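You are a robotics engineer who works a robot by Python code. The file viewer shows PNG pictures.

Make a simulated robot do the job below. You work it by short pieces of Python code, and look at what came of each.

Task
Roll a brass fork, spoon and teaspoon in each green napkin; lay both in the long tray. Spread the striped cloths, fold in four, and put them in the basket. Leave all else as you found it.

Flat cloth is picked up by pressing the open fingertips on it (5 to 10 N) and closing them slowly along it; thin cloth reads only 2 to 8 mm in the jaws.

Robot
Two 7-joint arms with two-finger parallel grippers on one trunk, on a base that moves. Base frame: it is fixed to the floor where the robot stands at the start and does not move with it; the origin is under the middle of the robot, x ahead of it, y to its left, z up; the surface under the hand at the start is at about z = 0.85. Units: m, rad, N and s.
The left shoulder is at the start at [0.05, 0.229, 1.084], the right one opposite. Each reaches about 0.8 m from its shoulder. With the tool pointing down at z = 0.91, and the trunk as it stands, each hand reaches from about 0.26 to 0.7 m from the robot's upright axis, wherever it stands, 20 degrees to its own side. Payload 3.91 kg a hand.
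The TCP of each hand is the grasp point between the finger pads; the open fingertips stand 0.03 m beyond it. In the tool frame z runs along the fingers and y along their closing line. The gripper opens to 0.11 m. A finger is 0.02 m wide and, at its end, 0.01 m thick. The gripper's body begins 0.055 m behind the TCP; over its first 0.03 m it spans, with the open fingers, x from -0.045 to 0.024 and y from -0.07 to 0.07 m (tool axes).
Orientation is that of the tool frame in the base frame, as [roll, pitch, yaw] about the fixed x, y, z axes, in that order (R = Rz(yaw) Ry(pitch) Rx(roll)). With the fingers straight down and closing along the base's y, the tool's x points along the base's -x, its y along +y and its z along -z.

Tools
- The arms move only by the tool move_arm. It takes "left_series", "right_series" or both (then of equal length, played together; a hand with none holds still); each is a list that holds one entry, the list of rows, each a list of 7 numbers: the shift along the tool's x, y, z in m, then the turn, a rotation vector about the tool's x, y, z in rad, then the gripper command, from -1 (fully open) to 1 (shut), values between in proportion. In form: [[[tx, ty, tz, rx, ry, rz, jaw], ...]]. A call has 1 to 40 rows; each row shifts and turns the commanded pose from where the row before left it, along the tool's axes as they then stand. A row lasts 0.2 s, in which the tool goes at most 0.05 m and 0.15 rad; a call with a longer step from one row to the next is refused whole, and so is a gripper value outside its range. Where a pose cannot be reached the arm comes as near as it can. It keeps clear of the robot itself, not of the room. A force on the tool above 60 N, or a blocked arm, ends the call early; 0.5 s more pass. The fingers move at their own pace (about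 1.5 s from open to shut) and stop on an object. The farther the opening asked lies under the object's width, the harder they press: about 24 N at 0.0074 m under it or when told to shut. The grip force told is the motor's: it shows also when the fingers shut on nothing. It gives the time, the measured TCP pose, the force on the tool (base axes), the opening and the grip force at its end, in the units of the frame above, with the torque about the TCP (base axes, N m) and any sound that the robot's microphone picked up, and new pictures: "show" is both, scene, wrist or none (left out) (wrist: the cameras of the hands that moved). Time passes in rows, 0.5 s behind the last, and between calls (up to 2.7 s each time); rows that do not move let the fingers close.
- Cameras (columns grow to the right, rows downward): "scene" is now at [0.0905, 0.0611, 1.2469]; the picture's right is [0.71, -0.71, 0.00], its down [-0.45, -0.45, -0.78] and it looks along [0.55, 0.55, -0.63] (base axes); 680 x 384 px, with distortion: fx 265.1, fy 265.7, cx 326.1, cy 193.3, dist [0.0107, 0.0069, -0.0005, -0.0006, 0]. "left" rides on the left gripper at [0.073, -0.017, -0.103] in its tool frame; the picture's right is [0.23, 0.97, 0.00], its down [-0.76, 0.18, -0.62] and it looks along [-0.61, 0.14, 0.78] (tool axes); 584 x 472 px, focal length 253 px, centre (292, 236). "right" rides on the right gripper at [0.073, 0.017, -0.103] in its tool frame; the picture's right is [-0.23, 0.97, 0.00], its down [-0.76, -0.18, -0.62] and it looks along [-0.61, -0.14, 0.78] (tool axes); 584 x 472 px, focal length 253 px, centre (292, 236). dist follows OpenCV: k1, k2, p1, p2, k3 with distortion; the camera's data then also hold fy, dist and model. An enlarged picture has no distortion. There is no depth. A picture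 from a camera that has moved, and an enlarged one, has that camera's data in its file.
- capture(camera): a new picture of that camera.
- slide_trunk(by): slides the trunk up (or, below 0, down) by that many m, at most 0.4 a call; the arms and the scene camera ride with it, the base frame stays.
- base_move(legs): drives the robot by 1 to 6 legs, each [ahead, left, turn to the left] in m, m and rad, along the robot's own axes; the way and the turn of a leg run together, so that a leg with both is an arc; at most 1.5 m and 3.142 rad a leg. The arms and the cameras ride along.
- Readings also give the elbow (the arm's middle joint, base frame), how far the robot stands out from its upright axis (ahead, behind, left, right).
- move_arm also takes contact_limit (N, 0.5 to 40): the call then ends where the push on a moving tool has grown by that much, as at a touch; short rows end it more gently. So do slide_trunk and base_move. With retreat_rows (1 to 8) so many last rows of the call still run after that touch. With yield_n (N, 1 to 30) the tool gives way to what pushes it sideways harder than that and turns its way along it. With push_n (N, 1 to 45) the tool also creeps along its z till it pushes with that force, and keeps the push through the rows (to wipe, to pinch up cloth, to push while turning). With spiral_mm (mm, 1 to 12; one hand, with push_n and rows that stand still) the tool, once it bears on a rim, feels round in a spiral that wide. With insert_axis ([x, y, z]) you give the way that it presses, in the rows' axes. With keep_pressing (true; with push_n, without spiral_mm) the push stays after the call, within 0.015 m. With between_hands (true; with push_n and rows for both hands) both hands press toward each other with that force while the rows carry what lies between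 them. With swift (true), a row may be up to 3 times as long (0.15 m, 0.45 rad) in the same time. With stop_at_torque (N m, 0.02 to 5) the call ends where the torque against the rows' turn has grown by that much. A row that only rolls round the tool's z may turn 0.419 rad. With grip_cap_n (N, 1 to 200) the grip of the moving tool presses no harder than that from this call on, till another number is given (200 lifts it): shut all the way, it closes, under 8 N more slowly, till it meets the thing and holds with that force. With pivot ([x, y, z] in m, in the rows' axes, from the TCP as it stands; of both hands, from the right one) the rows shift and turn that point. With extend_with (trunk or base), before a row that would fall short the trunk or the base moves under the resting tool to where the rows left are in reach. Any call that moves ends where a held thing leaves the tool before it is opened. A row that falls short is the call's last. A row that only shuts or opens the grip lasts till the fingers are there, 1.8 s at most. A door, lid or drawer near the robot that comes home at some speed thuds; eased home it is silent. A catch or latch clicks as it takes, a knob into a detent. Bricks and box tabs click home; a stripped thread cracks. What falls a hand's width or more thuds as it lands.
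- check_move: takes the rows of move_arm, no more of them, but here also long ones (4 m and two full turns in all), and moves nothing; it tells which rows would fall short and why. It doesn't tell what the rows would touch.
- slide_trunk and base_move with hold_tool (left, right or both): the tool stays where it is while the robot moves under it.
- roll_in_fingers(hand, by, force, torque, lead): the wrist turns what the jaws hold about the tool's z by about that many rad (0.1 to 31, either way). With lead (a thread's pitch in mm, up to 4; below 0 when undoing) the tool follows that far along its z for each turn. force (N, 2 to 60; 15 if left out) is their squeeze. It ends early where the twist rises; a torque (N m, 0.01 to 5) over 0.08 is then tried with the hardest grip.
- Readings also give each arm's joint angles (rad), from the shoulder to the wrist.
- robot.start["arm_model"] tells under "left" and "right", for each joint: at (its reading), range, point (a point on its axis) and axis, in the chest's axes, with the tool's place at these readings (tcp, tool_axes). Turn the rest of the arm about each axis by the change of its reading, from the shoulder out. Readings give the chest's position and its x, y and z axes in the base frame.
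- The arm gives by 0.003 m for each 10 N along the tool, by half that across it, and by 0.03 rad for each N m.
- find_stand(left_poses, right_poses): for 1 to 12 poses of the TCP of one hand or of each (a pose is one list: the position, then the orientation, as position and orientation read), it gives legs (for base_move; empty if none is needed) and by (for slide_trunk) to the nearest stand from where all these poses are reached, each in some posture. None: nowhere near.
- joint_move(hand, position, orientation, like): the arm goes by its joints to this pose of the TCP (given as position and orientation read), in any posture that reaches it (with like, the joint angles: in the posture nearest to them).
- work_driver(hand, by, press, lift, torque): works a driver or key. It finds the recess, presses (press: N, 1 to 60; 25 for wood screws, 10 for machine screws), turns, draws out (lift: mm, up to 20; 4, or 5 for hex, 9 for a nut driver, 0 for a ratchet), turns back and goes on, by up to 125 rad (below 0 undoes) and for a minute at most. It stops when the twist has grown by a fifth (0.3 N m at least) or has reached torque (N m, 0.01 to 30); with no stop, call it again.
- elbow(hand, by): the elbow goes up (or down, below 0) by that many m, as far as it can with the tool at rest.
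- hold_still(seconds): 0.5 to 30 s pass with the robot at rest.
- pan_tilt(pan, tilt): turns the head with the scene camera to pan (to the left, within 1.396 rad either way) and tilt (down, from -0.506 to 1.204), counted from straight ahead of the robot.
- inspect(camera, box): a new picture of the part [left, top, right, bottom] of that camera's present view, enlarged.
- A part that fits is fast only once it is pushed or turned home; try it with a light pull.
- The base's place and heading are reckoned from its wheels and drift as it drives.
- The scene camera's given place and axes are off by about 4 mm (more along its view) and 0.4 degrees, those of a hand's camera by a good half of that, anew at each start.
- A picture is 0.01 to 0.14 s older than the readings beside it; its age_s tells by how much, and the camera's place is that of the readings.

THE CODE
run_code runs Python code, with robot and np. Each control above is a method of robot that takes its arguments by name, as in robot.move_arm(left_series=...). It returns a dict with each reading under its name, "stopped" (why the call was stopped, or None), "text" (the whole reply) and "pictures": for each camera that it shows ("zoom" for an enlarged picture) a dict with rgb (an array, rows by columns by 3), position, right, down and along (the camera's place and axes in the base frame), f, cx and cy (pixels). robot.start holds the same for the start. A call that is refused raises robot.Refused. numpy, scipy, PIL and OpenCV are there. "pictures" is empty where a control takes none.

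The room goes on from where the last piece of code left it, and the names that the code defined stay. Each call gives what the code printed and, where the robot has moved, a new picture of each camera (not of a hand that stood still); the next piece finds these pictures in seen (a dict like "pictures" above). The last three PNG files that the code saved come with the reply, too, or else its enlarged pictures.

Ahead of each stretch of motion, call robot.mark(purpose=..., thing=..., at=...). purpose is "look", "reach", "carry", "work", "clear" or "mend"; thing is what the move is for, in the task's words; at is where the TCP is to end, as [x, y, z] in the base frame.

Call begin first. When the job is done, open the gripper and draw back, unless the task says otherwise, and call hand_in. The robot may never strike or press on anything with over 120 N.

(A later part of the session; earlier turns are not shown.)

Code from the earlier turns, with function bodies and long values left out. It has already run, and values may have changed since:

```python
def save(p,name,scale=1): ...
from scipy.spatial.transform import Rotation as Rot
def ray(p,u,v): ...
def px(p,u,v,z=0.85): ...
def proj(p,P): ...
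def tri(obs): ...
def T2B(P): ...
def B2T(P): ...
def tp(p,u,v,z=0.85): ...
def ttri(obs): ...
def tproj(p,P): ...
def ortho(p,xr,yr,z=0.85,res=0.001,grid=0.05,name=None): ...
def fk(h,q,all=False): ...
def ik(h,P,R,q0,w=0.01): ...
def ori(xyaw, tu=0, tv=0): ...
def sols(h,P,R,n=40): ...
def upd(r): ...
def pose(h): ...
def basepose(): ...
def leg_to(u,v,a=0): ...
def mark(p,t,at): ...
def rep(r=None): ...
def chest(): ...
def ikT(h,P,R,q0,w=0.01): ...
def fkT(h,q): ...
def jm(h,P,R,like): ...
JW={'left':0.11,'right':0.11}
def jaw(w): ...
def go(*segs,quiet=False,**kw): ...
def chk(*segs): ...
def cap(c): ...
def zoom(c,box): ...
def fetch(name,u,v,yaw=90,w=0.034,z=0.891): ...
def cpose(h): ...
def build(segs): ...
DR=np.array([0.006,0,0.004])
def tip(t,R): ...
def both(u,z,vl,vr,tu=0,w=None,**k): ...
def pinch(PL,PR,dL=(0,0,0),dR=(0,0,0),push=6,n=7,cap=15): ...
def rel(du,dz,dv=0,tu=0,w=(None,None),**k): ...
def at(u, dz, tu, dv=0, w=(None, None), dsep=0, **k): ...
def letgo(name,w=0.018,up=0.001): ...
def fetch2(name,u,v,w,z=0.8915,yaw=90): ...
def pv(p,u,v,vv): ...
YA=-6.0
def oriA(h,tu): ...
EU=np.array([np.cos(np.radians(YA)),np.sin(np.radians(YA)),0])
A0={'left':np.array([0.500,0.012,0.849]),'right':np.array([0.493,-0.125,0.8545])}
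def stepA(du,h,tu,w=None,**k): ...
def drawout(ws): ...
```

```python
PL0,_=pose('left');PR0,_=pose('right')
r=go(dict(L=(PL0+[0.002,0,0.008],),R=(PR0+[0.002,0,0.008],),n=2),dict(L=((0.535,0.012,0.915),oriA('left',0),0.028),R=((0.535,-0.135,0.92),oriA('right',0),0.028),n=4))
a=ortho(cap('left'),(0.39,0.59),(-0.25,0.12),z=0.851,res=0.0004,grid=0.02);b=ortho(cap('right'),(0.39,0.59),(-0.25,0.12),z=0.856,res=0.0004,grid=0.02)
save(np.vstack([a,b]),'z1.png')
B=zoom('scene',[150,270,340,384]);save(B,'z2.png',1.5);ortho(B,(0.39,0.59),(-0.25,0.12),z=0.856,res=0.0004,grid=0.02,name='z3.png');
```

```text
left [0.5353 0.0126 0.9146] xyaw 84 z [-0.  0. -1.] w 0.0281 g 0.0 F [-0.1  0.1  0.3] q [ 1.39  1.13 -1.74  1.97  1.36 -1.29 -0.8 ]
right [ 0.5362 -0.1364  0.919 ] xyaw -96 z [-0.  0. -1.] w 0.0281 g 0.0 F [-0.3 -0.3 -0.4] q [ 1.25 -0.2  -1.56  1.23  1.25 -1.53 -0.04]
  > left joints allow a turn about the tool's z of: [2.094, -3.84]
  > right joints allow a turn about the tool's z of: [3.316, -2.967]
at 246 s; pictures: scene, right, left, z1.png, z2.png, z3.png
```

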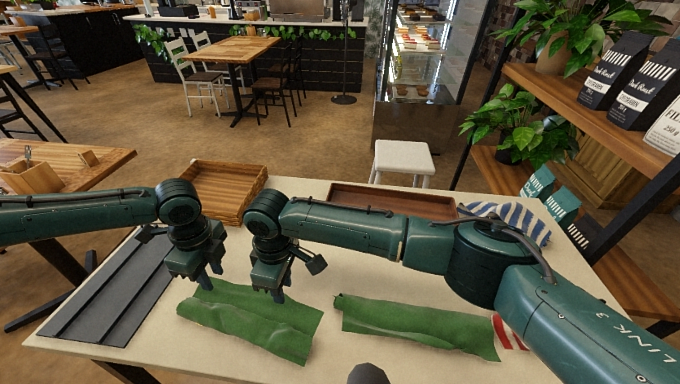

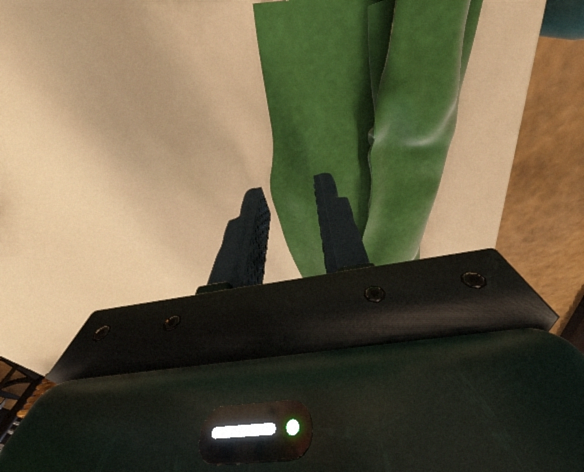

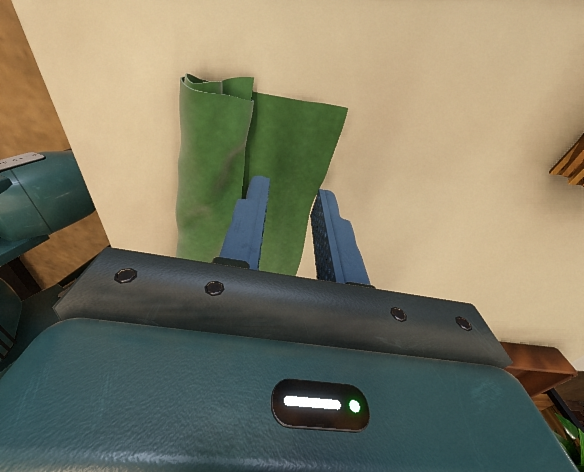

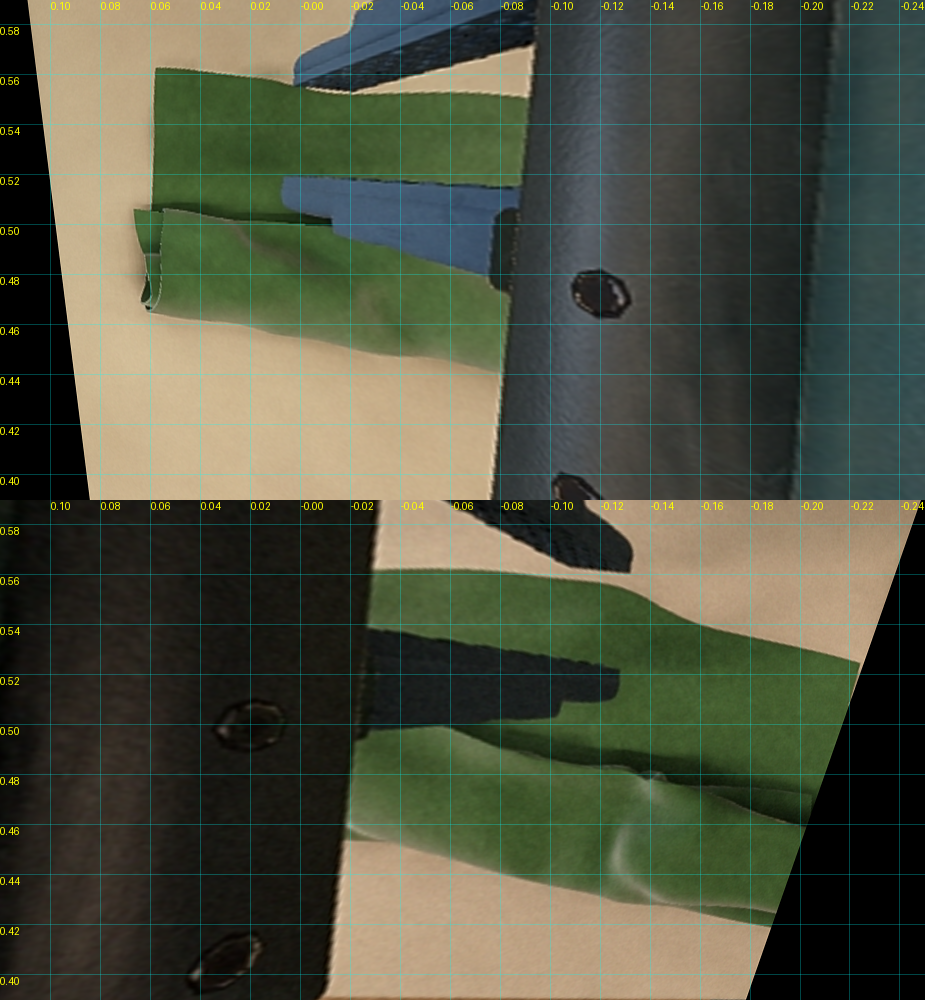

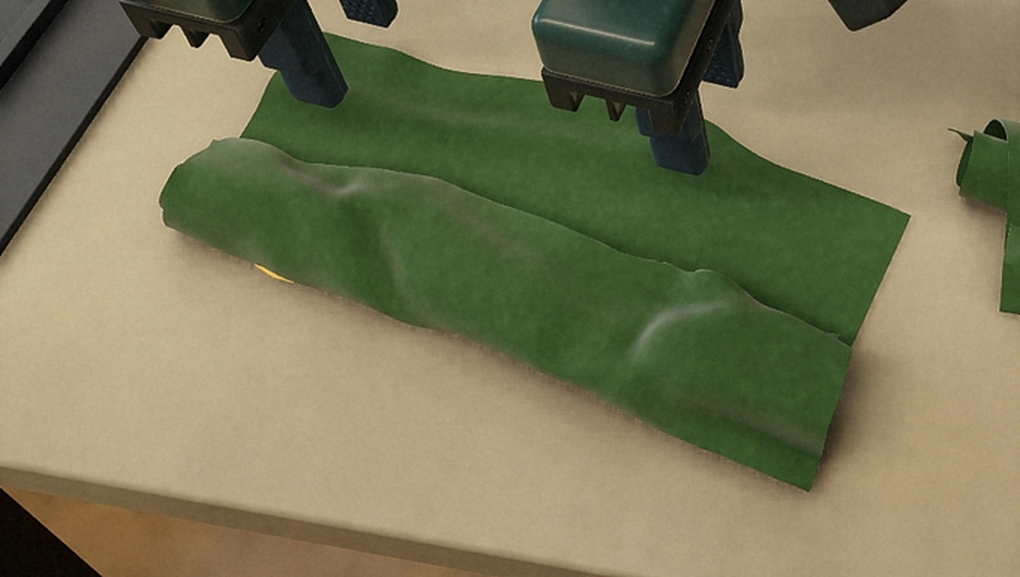

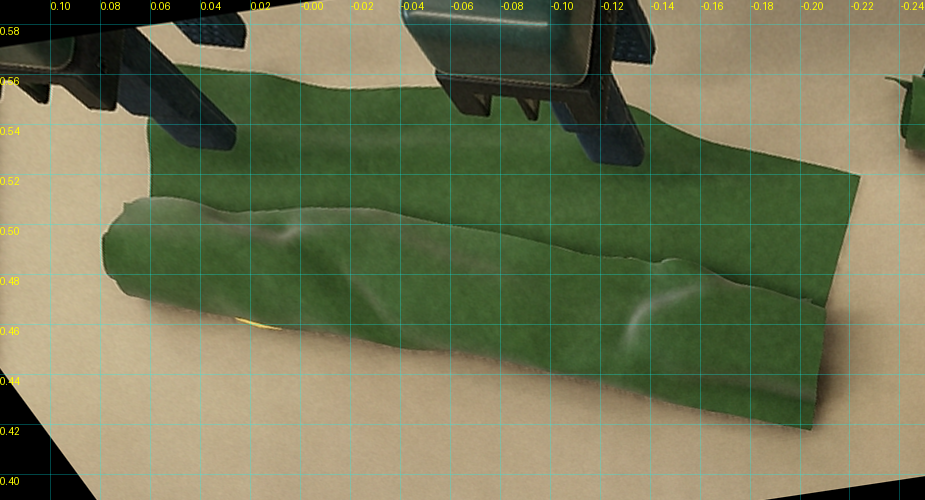

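```python
YA=-8.0;EU=np.array([np.cos(np.radians(YA)),np.sin(np.radians(YA)),0])
go(dict(L=((0.547,0.025,0.893),oriA('left',0),0.024),R=((0.531,-0.15,0.898),oriA('right',0),0.024),n=3),quiet=True)
r=pinch((0.547,0.025,0.8835),(0.531,-0.15,0.889),-0.009*EU,-0.009*EU,n=6)
A0={'left':pose('left')[0]-[0,0.001,0.03],'right':pose('right')[0]-[0,-0.001,0.03]}
path=[stepA(-0.010,0.018,5,n=2),stepA(-0.030,0.034,15,n=2),stepA(-0.05,0.033,24,n=2),stepA(-0.062,0.028,30,n=2)]
c=chk(*path)
if 'every row is in reach' in c['text']:
    mark('work','first napkin, free edge',path[-1]['L'][0]);r=go(*path)
save(zoom('left',[180,20,460,270]),'z1.png',1.5);save(zoom('right',[140,10,420,270]),'z2.png',1.5);save(zoom('scene',[150,270,340,384]),'z3.png',1.5)
```

```text
left [0.5392 0.0255 0.8785] xyaw 82 z [ 0.01 -0.01 -1.  ] w 0.0015 g 14.8 F [ 1.2 -0.6  6.2] q [ 1.31  1.12 -1.76  1.89  1.32 -1.2  -0.89]
right [ 0.5225 -0.1479  0.8841] xyaw -98 z [ 0.01  0.   -1.  ] w 0.0019 g 15.0 F [ 1.4 -1.6  6.8] q [ 1.18 -0.16 -1.6   1.28  1.18 -1.49  0.02]
  > left joints allow a turn about the tool's z of: [2.094, -3.84]
  > right joints allow a turn about the tool's z of: [3.316, -2.967]
8 every row is in reach
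left [0.4619 0.036  0.9025] xyaw 82 z [ 0.49 -0.07 -0.87] w 0.0015 g 15.0 F [-0.4 -0.6  0. ] q [ 1.13  1.57 -1.85  2.4   0.47 -0.83 -0.43]
right [ 0.4467 -0.1367  0.9068] xyaw -98 z [ 0.49 -0.07 -0.87] w 0.0019 g 15.2 F [-0.3  0.  -0.6] q [ 1.23 -0.3  -1.84  1.64  0.8  -1.72  0.57]
  > left joints allow a turn about the tool's z of: [2.443, -3.316]
  > right joints allow a turn about the tool's z of: [2.967, -3.665]
at 253 s; pictures: scene, right, left, z1.png, z2.png, z3.png
```

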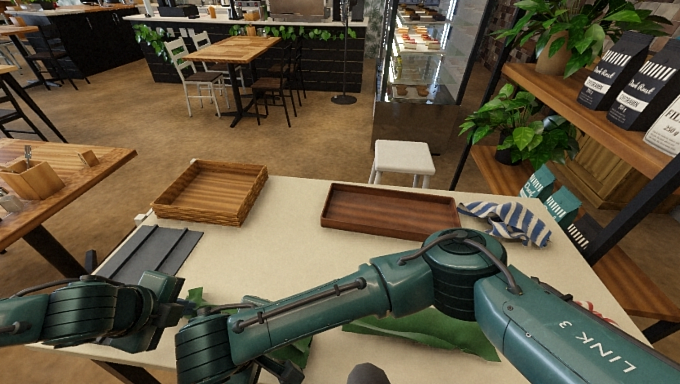

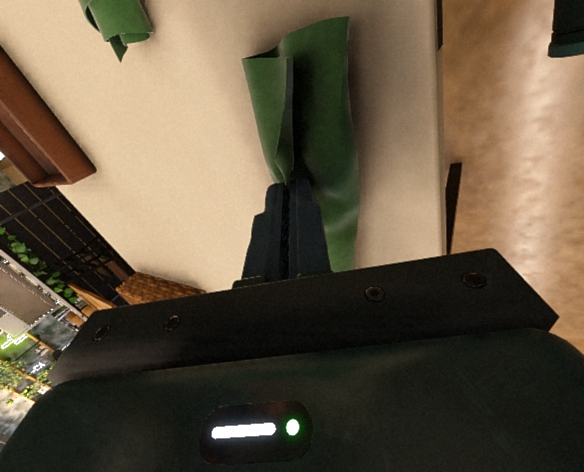

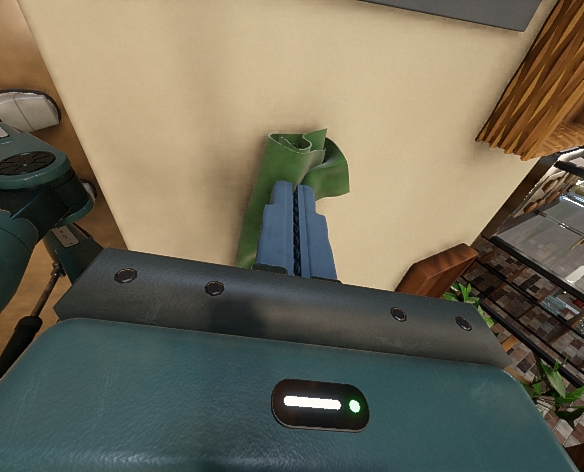

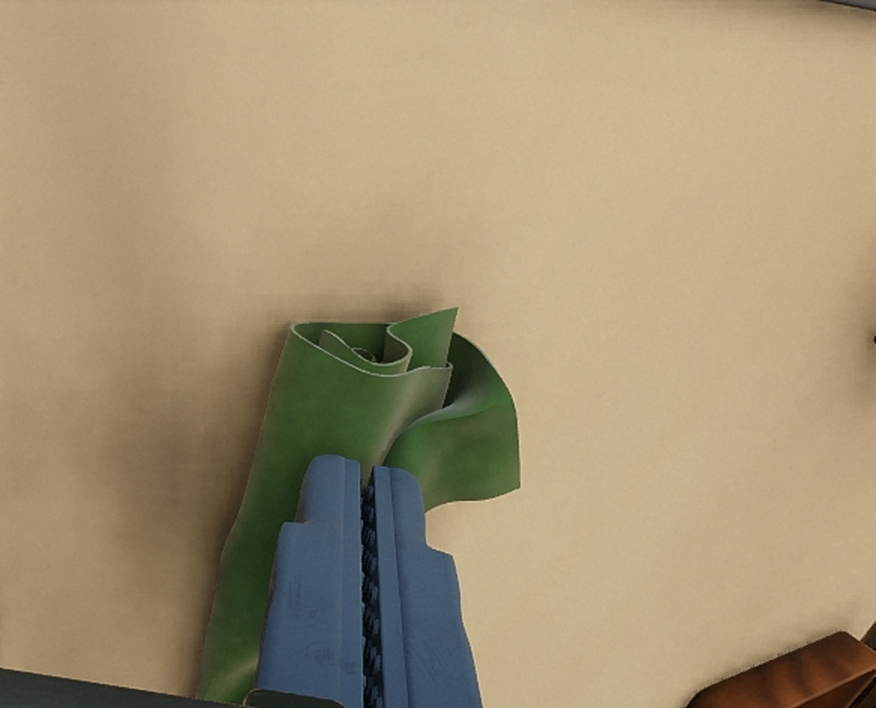

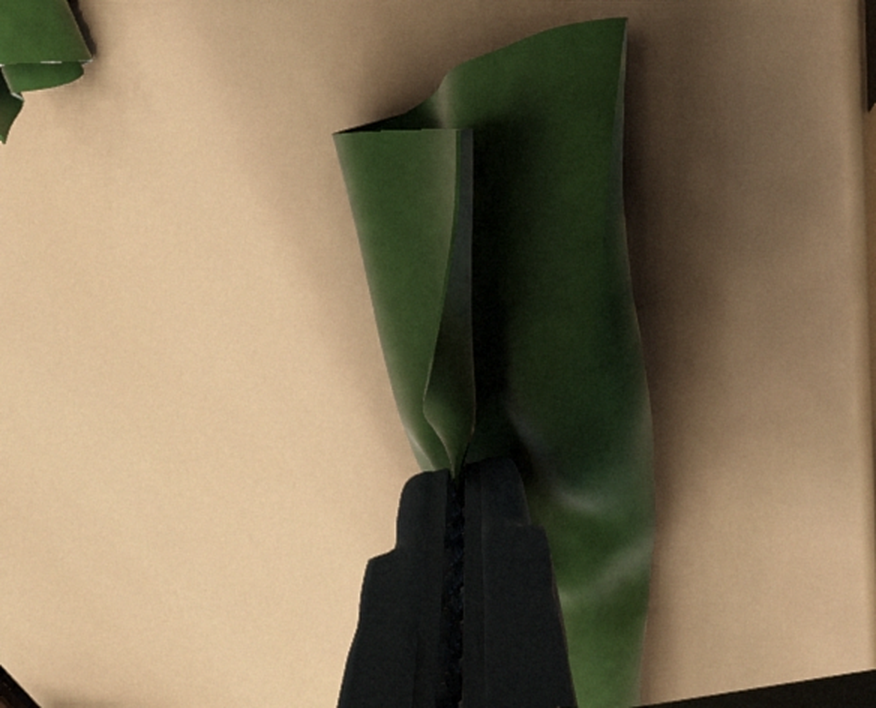

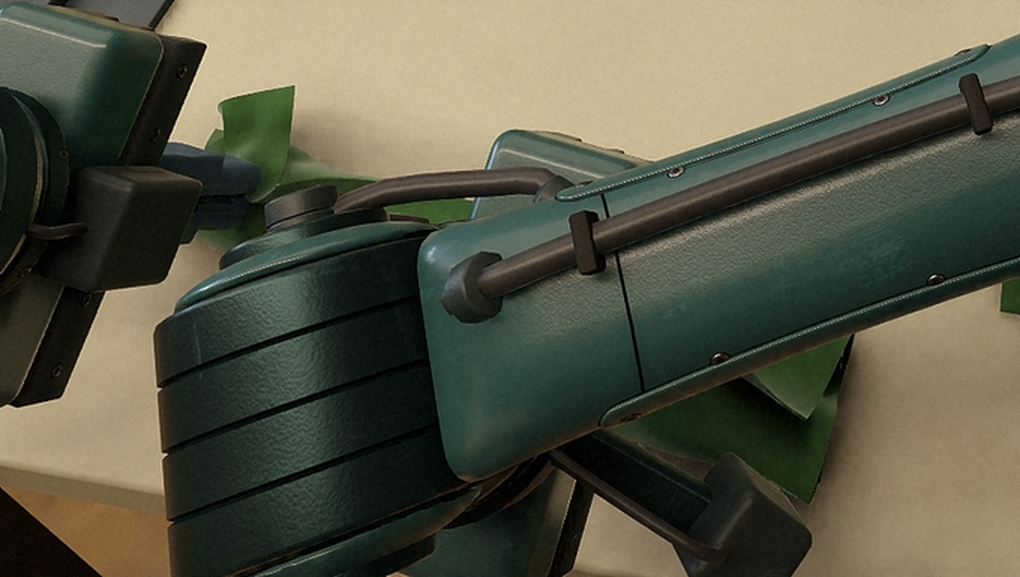

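```python
path=[stepA(-0.075,0.026,33,n=2),stepA(-0.085,0.021,35,n=2)]
c=chk(*path)
if 'every row is in reach' in c['text']: r=go(*path)
save(zoom('left',[200,80,400,250]),'z1.png',1.5);save(zoom('right',[180,0,420,250]),'z2.png',1.5);save(zoom('scene',[150,270,340,384]),'z3.png',1.5)
```

```text
4 every row is in reach
left [0.4376 0.0379 0.8934] xyaw 82 z [ 0.57 -0.08 -0.82] w 0.0015 g 14.9 F [-0.1 -0.7  0.3] q [ 1.04  1.62 -1.93  2.44  0.12 -0.75 -0.21]
right [ 0.4214 -0.1332  0.8997] xyaw -98 z [ 0.57 -0.08 -0.82] w 0.0019 g 14.3 F [ 0.   0.  -0.5] q [ 1.21 -0.38 -1.94  1.65  0.74 -1.78  0.68]
  > left joints allow a turn about the tool's z of: [2.793, -3.142]
  > right joints allow a turn about the tool's z of: [2.793, -3.665]
at 255 s; pictures: scene, right, left, z1.png, z2.png, z3.png
```

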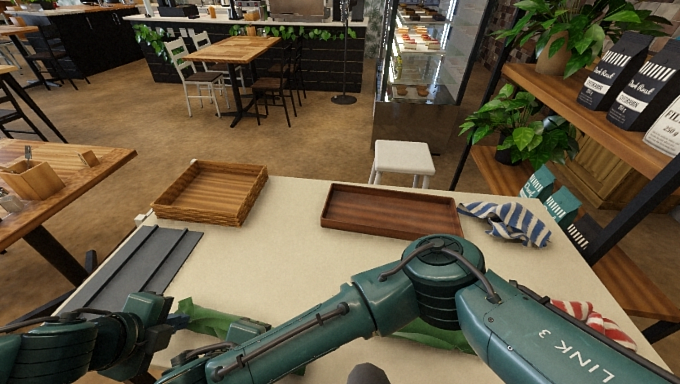

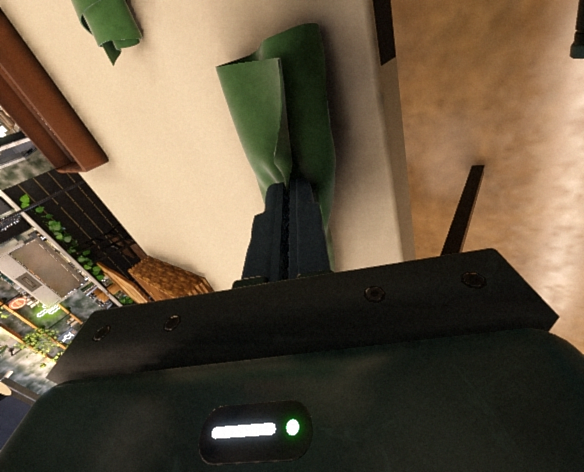

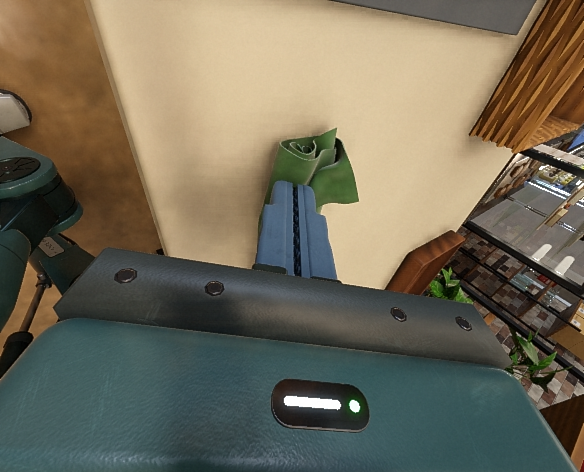

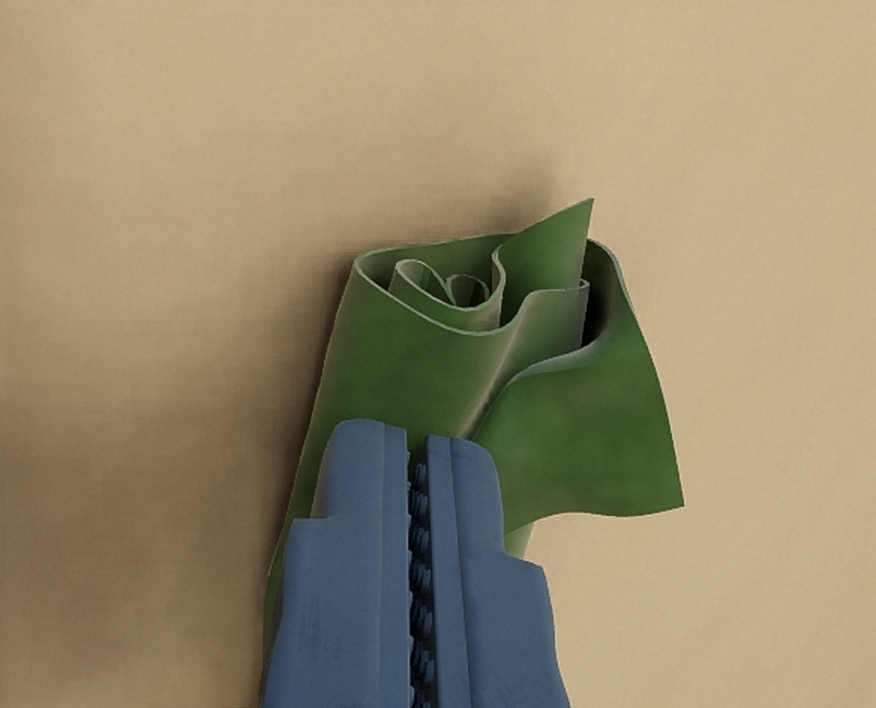

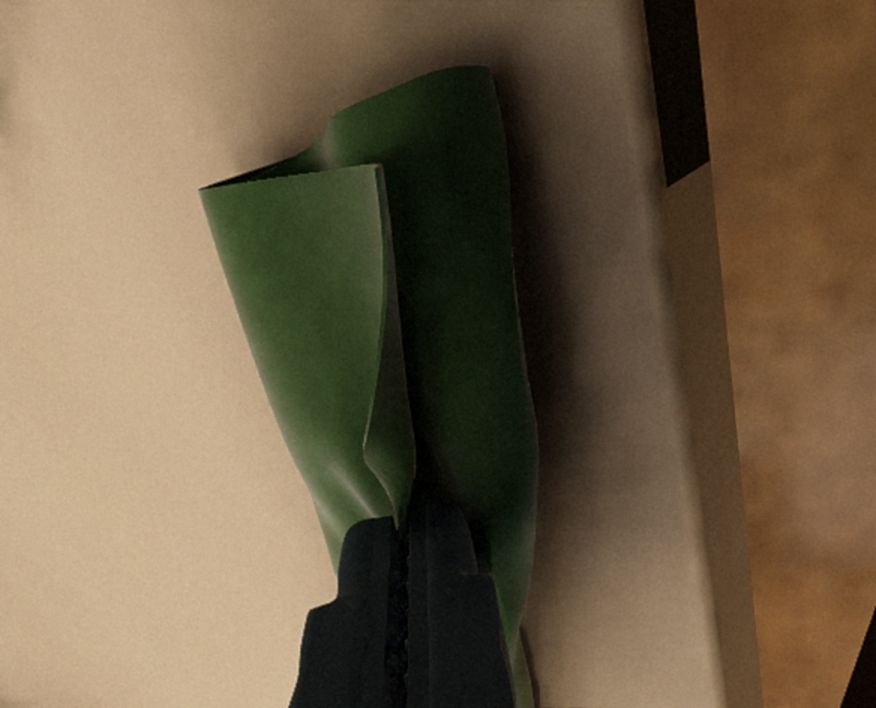

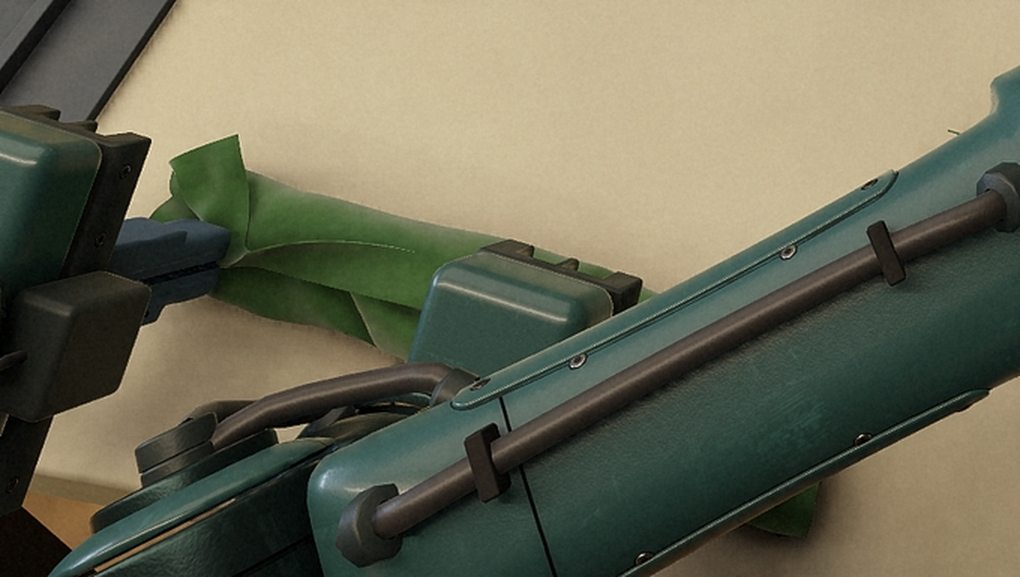

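```python
mark('clear','first napkin, free edge',A0['left']-0.08*EU+[0,0,0.09])
r=go(stepA(-0.084,0.026,25,0.022,n=4),stepA(-0.098,0.026,8,n=3),stepA(-0.105,0.03,0,n=2),stepA(-0.09,0.055,-5,0.05,n=2),stepA(-0.07,0.06,-10,n=2))
save(zoom('left',[180,80,400,270]),'z1.png',1.5);save(zoom('right',[180,0,440,270]),'z2.png',1.5);save(zoom('scene',[150,270,340,384]),'z3.png',1.5)
```

```text
left [0.4755 0.0341 0.9374] xyaw 82 z [-0.17  0.03 -0.98] w 0.0503 g 0.0 F [-0.3  0.   0. ] q [ 1.34  1.25 -1.66  2.08  1.47 -1.48 -0.87]
right [ 0.458  -0.1374  0.9437] xyaw -98 z [-0.18  0.03 -0.98] w 0.05 g 0.1 F [-0.1 -0.1 -0.4] q [ 1.16 -0.16 -1.46  1.44  1.32 -1.66  0.14]
  > left joints allow a turn about the tool's z of: [2.094, -3.84]
  > right joints allow a turn about the tool's z of: [2.967, -3.142]
at 258 s; pictures: scene, right, left, z1.png, z2.png, z3.png
```

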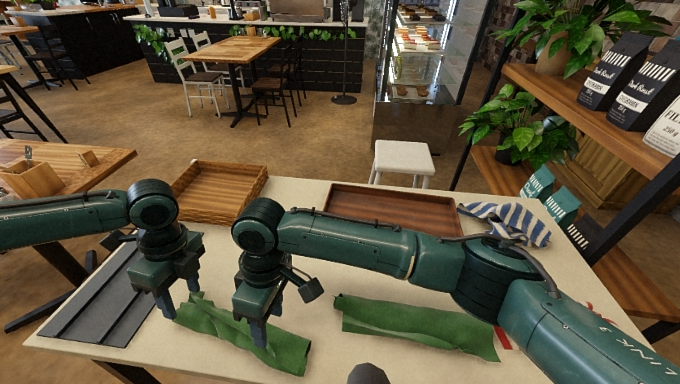

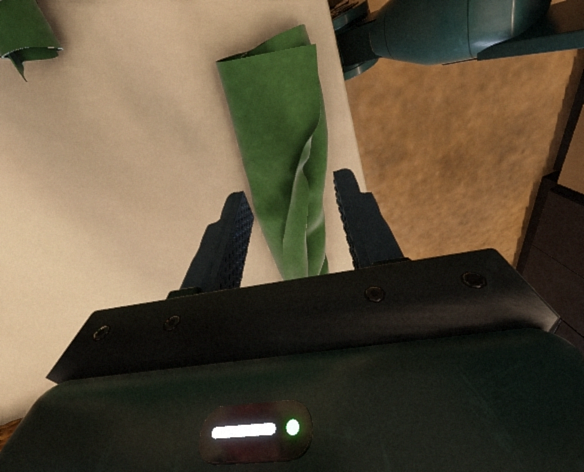

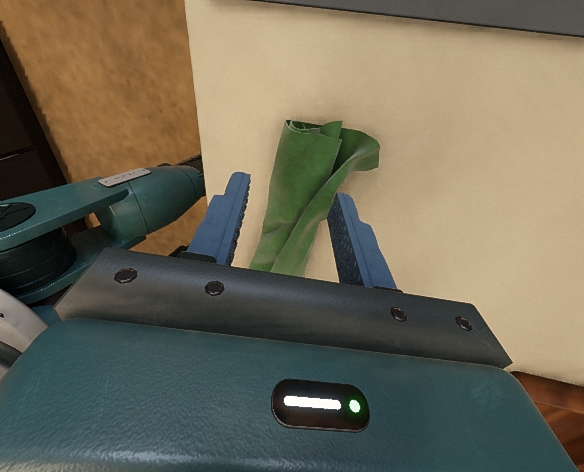

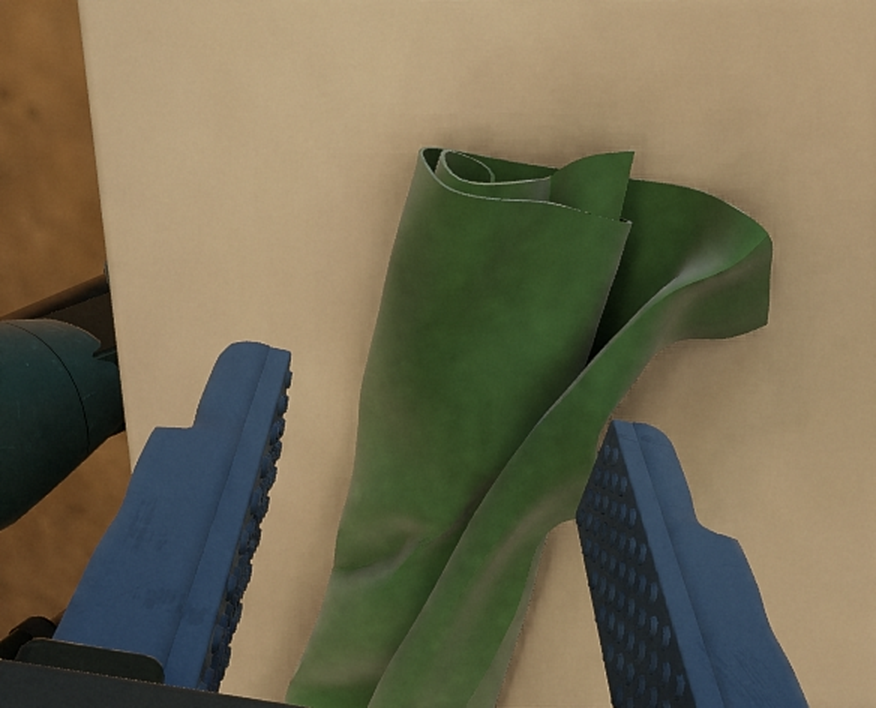

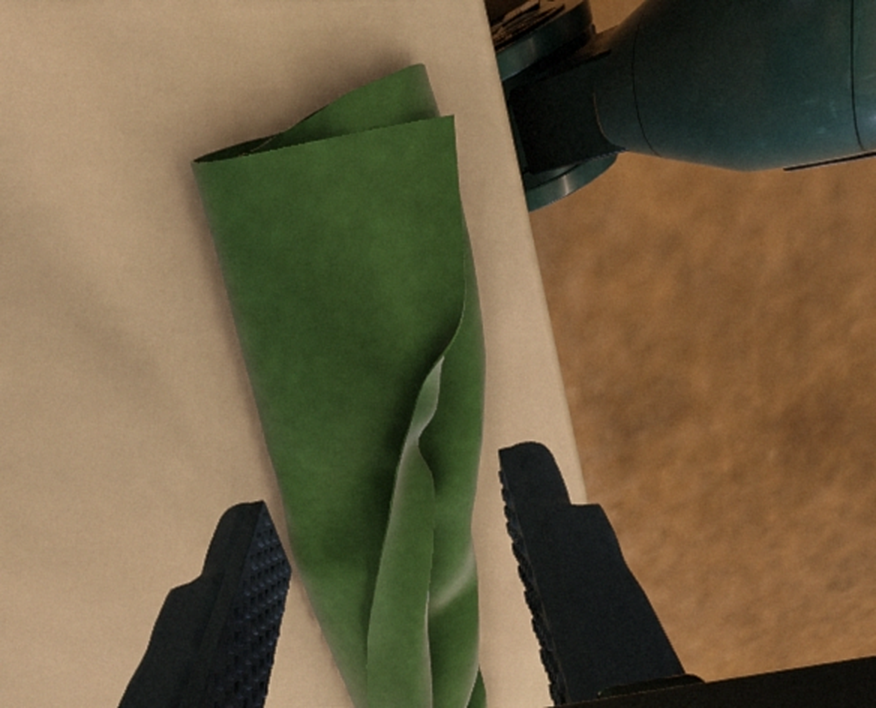

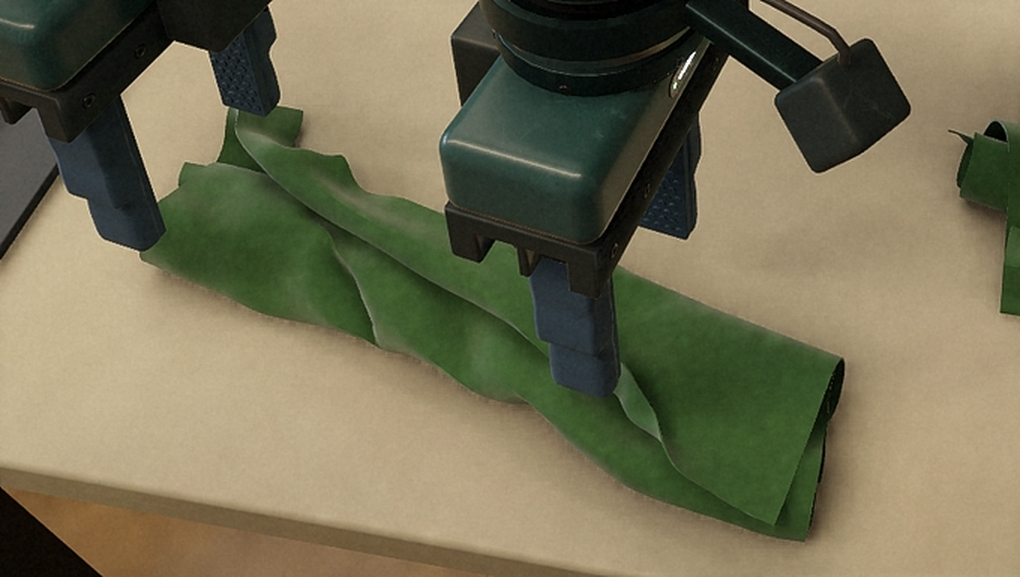

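```python
Lz=zoom('left',[180,80,400,270]);Sz=zoom('scene',[150,270,340,384]);k=1/1.5
for n,a,b in[('corner',(767,324),(302,110)),('crest end',(771,240),(236,109)),('nick',(576,520),(343,156)),('roll far top',(632,222),(184,164))]:
    print(n,ttri([(Lz,a[0]*k,a[1]*k),(Sz,b[0]*k,b[1]*k)]))
a=ortho(cap('left'),(0.37,0.57),(-0.25,0.12),z=0.855,res=0.0004,grid=0.02);b=ortho(cap('right'),(0.37,0.57),(-0.25,0.12),z=0.86,res=0.0004,grid=0.02)
save(np.vstack([a,b]),'z1.png')
```

```text
corner (array([0.5259, 0.0414, 0.8557]), [array([4.8, 3. ]), array([-1.8,  2.5])])
crest end (array([0.5178, 0.0612, 0.8686]), [array([-1.2, -0.8]), array([ 0.4, -0.5])])
nick (array([0.4973, 0.0029, 0.8775]), [array([7.3, 5. ]), array([-3.1,  4.2])])
roll far top (array([0.4913, 0.0638, 0.8754]), [array([-9.1, -6.7]), array([ 3.9, -4. ])])
at 258 s; pictures: z1.png
```

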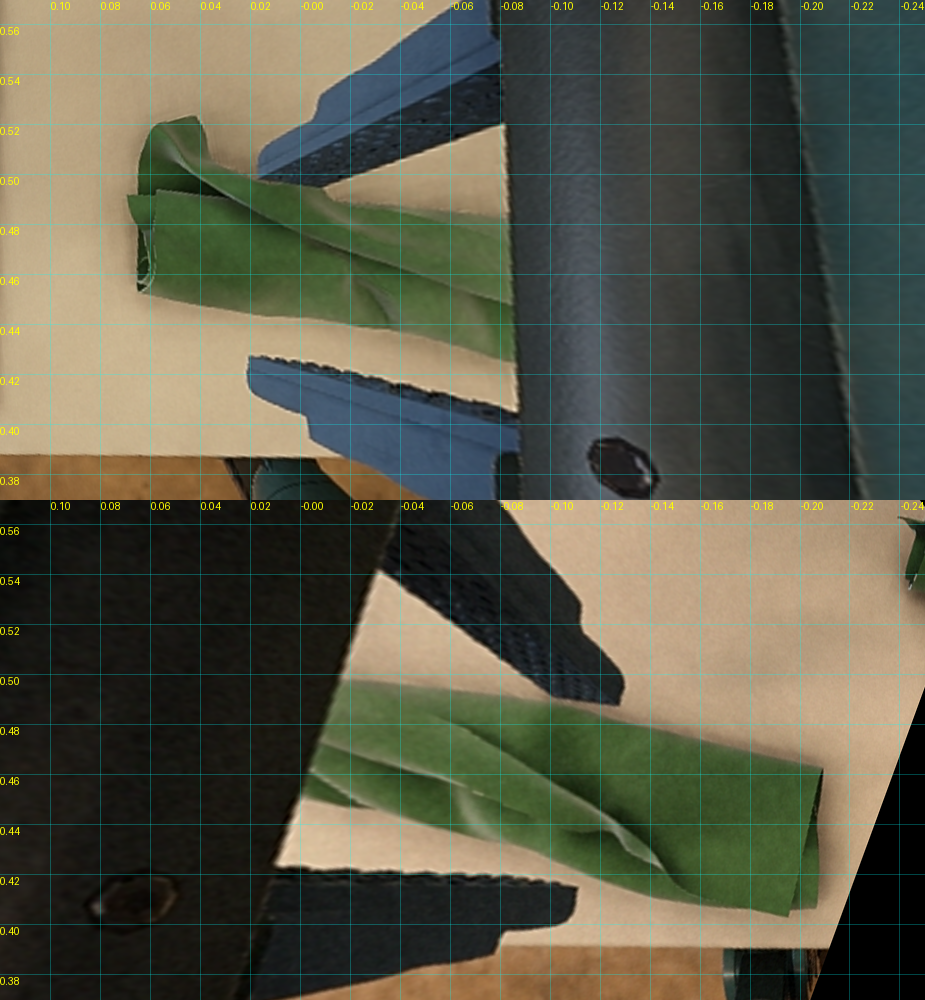

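```python
Tz=zoom('scene',[310,170,480,260]);save(Tz,'z1.png',1.5)
ortho(Tz,(0.70,0.94),(-0.60,-0.14),z=0.882,res=0.0005,grid=0.02,name='z2.png')
YA=-9.0;EU=np.array([np.cos(np.radians(YA)),np.sin(np.radians(YA)),0])
mark('reach','first rolled napkin',[0.49,0.049,0.88])
go(dict(L=((0.493,0.047,0.915),oriA('left',0),0.084),R=((0.437,-0.194,0.92),oriA('right',0),0.072),n=4),dict(L=((0.491,0.048,0.893),),R=((0.437,-0.195,0.897),),n=2),quiet=True)
r=pinch((0.491,0.048,0.883),(0.437,-0.195,0.888),-0.019*EU,0.004*EU,push=5,n=12,cap=18)
save(zoom('left',[200,110,400,260]),'z3.png',1.5)
```

```text
left [0.4717 0.0512 0.8781] xyaw 81 z [ 0. -0. -1.] w 0.0059 g 16.3 F [-1.3  0.8  3.3] q [ 1.19  1.33 -1.71  2.1   1.22 -1.18 -0.88]
right [ 0.44   -0.196   0.8824] xyaw -99 z [ 0.  0. -1.] w 0.0048 g 17.6 F [ 0.5 -0.1  5. ] q [ 1.1   0.02 -1.64  1.72  1.1  -1.57  0.3 ]
  > left joints allow a turn about the tool's z of: [2.094, -3.84]
  > right joints allow a turn about the tool's z of: [3.142, -3.316]
at 265 s; pictures: scene, right, left, z1.png, z2.png, z3.png
```

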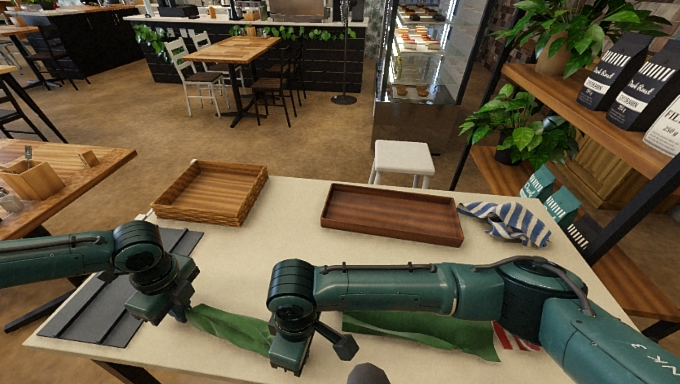

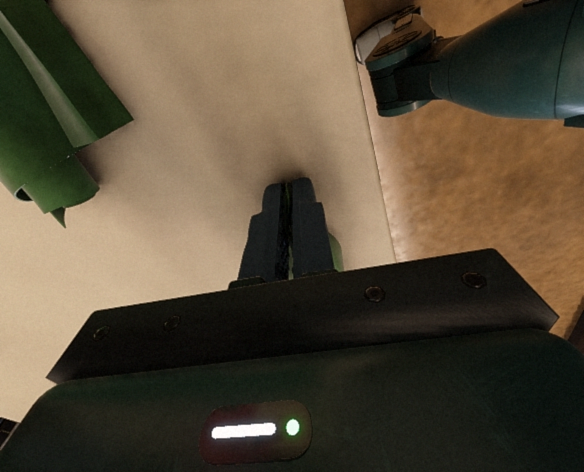

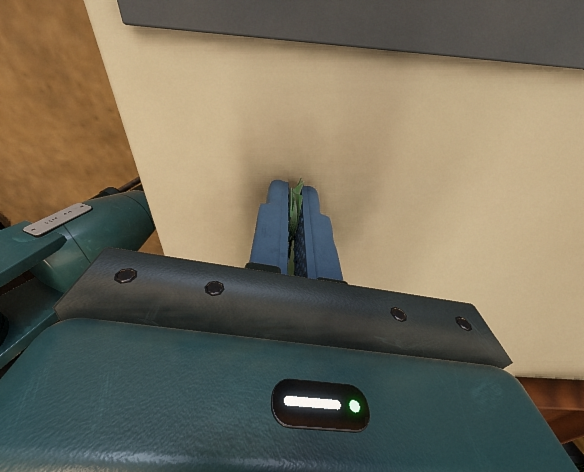

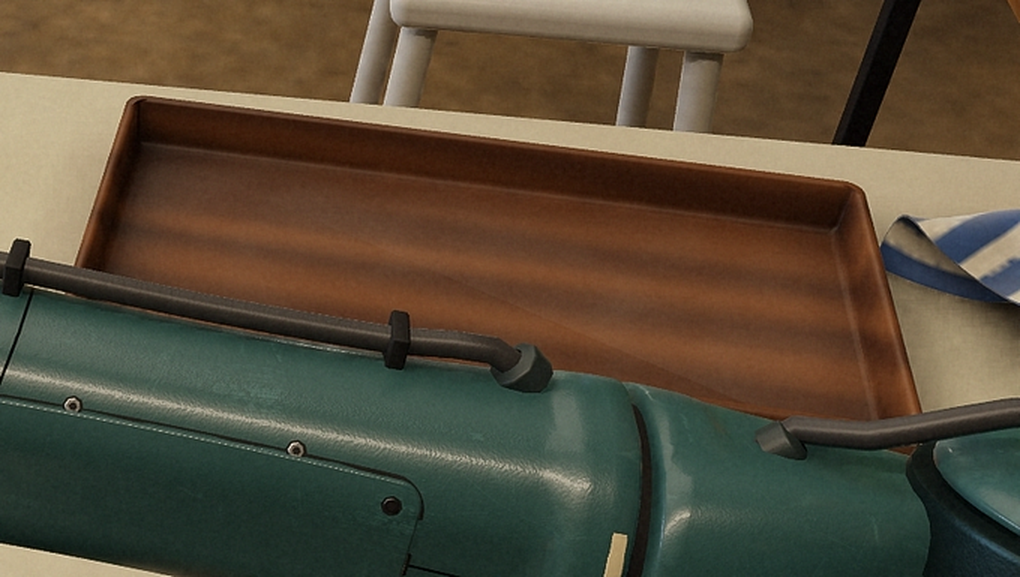

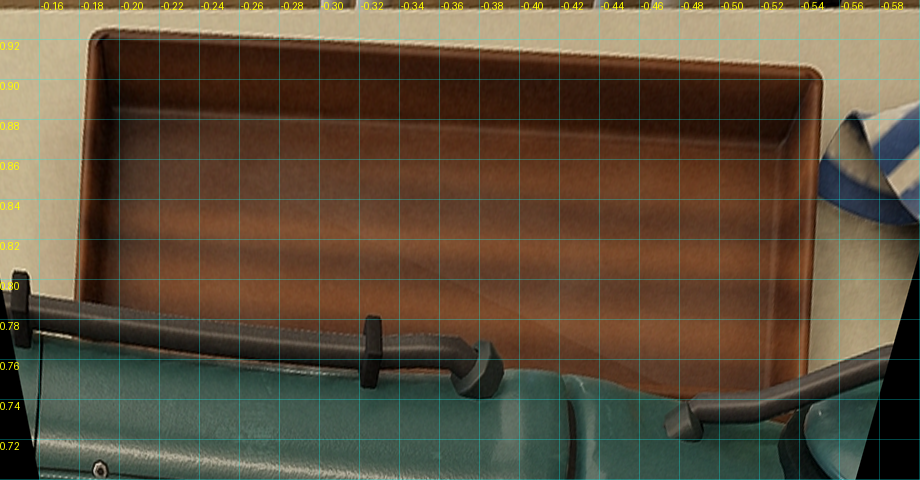

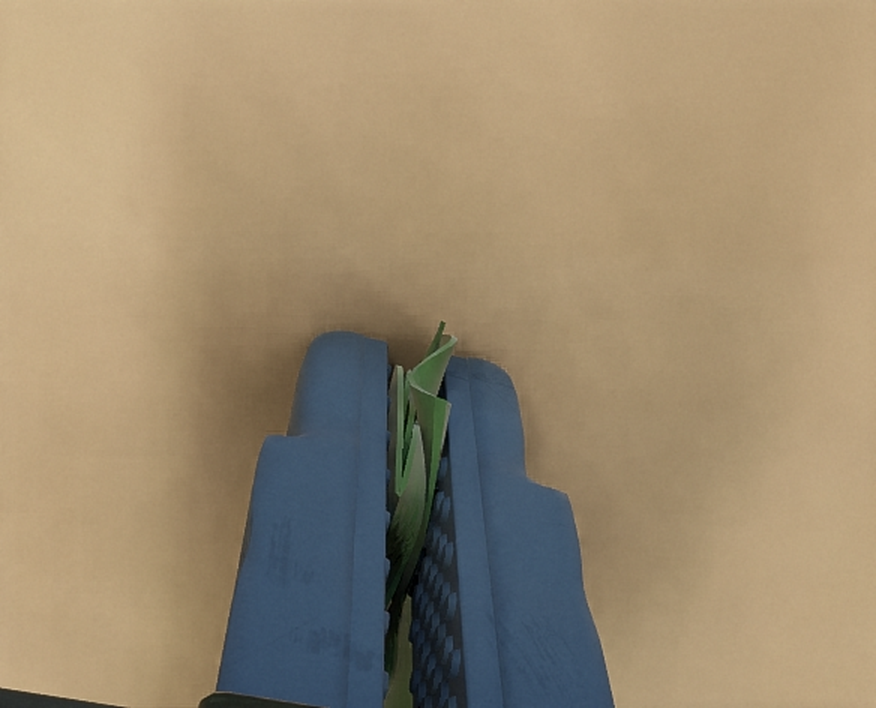

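```python
def hold():
    global HC,HS,HY,HO
    l,Rl=pose('left');r_,Rr=pose('right');l=l+0.03*Rl[:,2];r_=r_+0.03*Rr[:,2]-DR
    HC=(l+r_)/2;d=l-r_;HS=np.linalg.norm(d[:2]);HY=-np.degrees(np.arctan2(d[0],d[1]));print('centre',HC,'sep',HS,'yaw',HY)
def car(u,v,z,yaw,tu=0,w=None,ds=0,**k):
    Z=Rot.from_euler('z',yaw,degrees=True).as_matrix();e=Z@[0,(HS+ds)/2,0];c=np.array([u,v,z])
    Rl,Rr=Z@ori(90,tu),Z@ori(-90,tu)
    return dict(L=(tip(c+e,Rl),Rl,w),R=(tip(c-e,Rr)+DR,Rr,w),**k)
hold()
mark('carry','first rolled napkin',[0.858,-0.24,0.89])
r=go(car(HC[0],HC[1],0.86,HY,n=2),car(HC[0]+0.01,HC[1]-0.01,0.89,HY,n=2))
save(zoom('scene',[150,250,340,384]),'z1.png',1.5)
```

```text
centre [ 0.4529 -0.0724  0.8483] sep 0.24993347171263758 yaw -8.684353642903629
left [0.4819 0.0414 0.9196] xyaw 81 z [ 0.01 -0.   -1.  ] w 0.0059 g 15.9 F [-0.2 -0.2 -0.8] q [ 1.26  1.34 -1.64  2.15  1.3  -1.3  -0.87]
right [ 0.4499 -0.2057  0.9242] xyaw -98 z [ 0.   -0.01 -1.  ] w 0.0048 g 17.4 F [-0.4  0.6 -1.1] q [ 1.17  0.05 -1.57  1.78  1.17 -1.64  0.29]
  > left joints allow a turn about the tool's z of: [2.094, -3.84]
  > right joints allow a turn about the tool's z of: [2.967, -3.316]
at 266 s; pictures: scene, right, left, z1.png
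```

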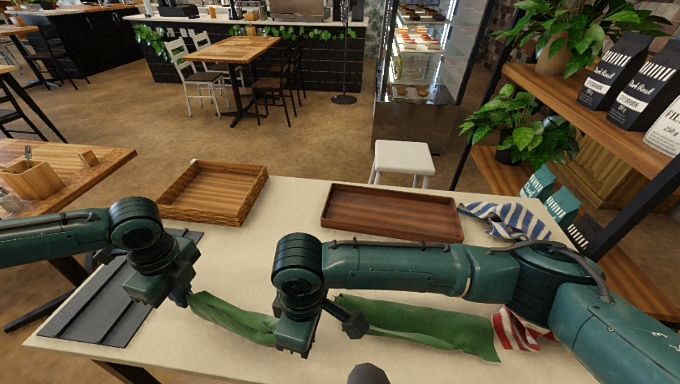

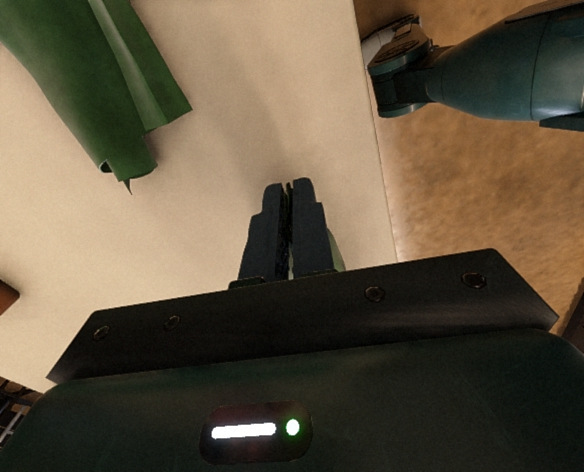

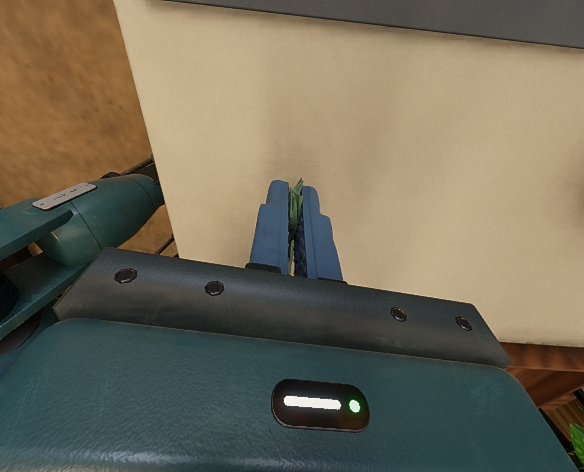

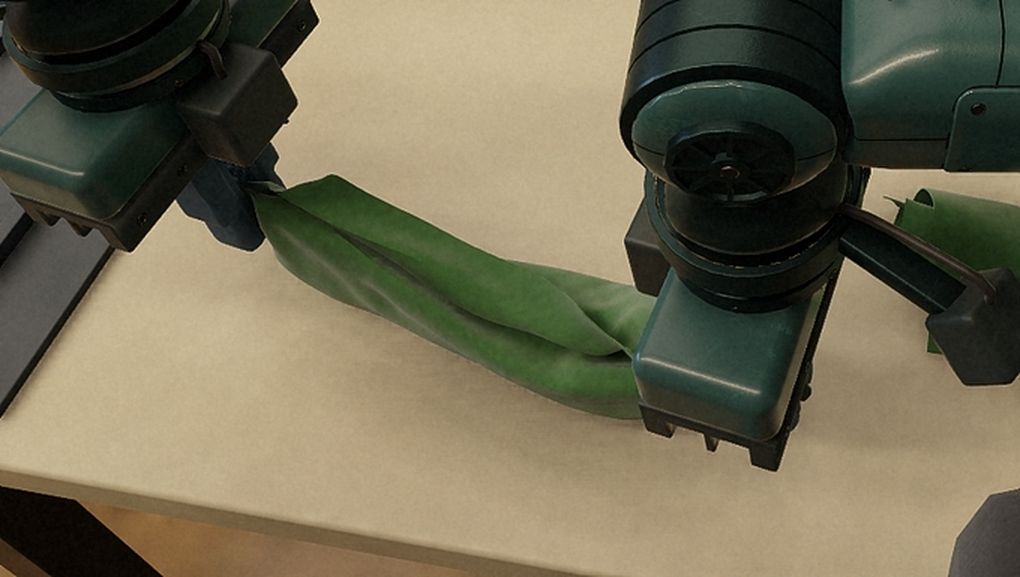

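```python
r=go(car(0.50,-0.13,0.93,-7,ds=0.003,n=3),car(0.58,-0.27,0.94,-3,ds=0.004,v=0.035))
r=upd(robot.base_move(legs=[leg_to(0.195,-0.365)]));print(basepose(),r['stopped']);hold()
path=[car(0.80,-0.367,0.935,-3,18,v=0.03),car(0.866,-0.367,0.905,-3,27,n=4)]
c=chk(*path,car(0.868,-0.367,0.866,-3,27,n=3))
if 'every row is in reach' in c['text']: r=go(*path)
a=ortho(cap('left'),(0.72,0.94),(-0.59,-0.14),z=0.88,res=0.0005,grid=0.02);b=ortho(cap('right'),(0.72,0.94),(-0.59,-0.14),z=0.885,res=0.0005,grid=0.02)
save(np.vstack([a,b]),'z1.png');save(zoom('scene',[270,170,460,280]),'z2.png',1.5)
```

```text
Traceback (most recent call last):
  File "code69", line 2, in <module>
    r=go(car(0.50,-0.13,0.93,-7,ds=0.003,n=3),car(0.58,-0.27,0.94,-3,ds=0.004,v=0.035))
                                              ~~~^^^^^^^^^^^^^^^^^^^^^^^^^^^^^^^^^^^^^
TypeError: car() got multiple values for argument 'v'
at 266 s; pictures: none, as the robot has not moved
```

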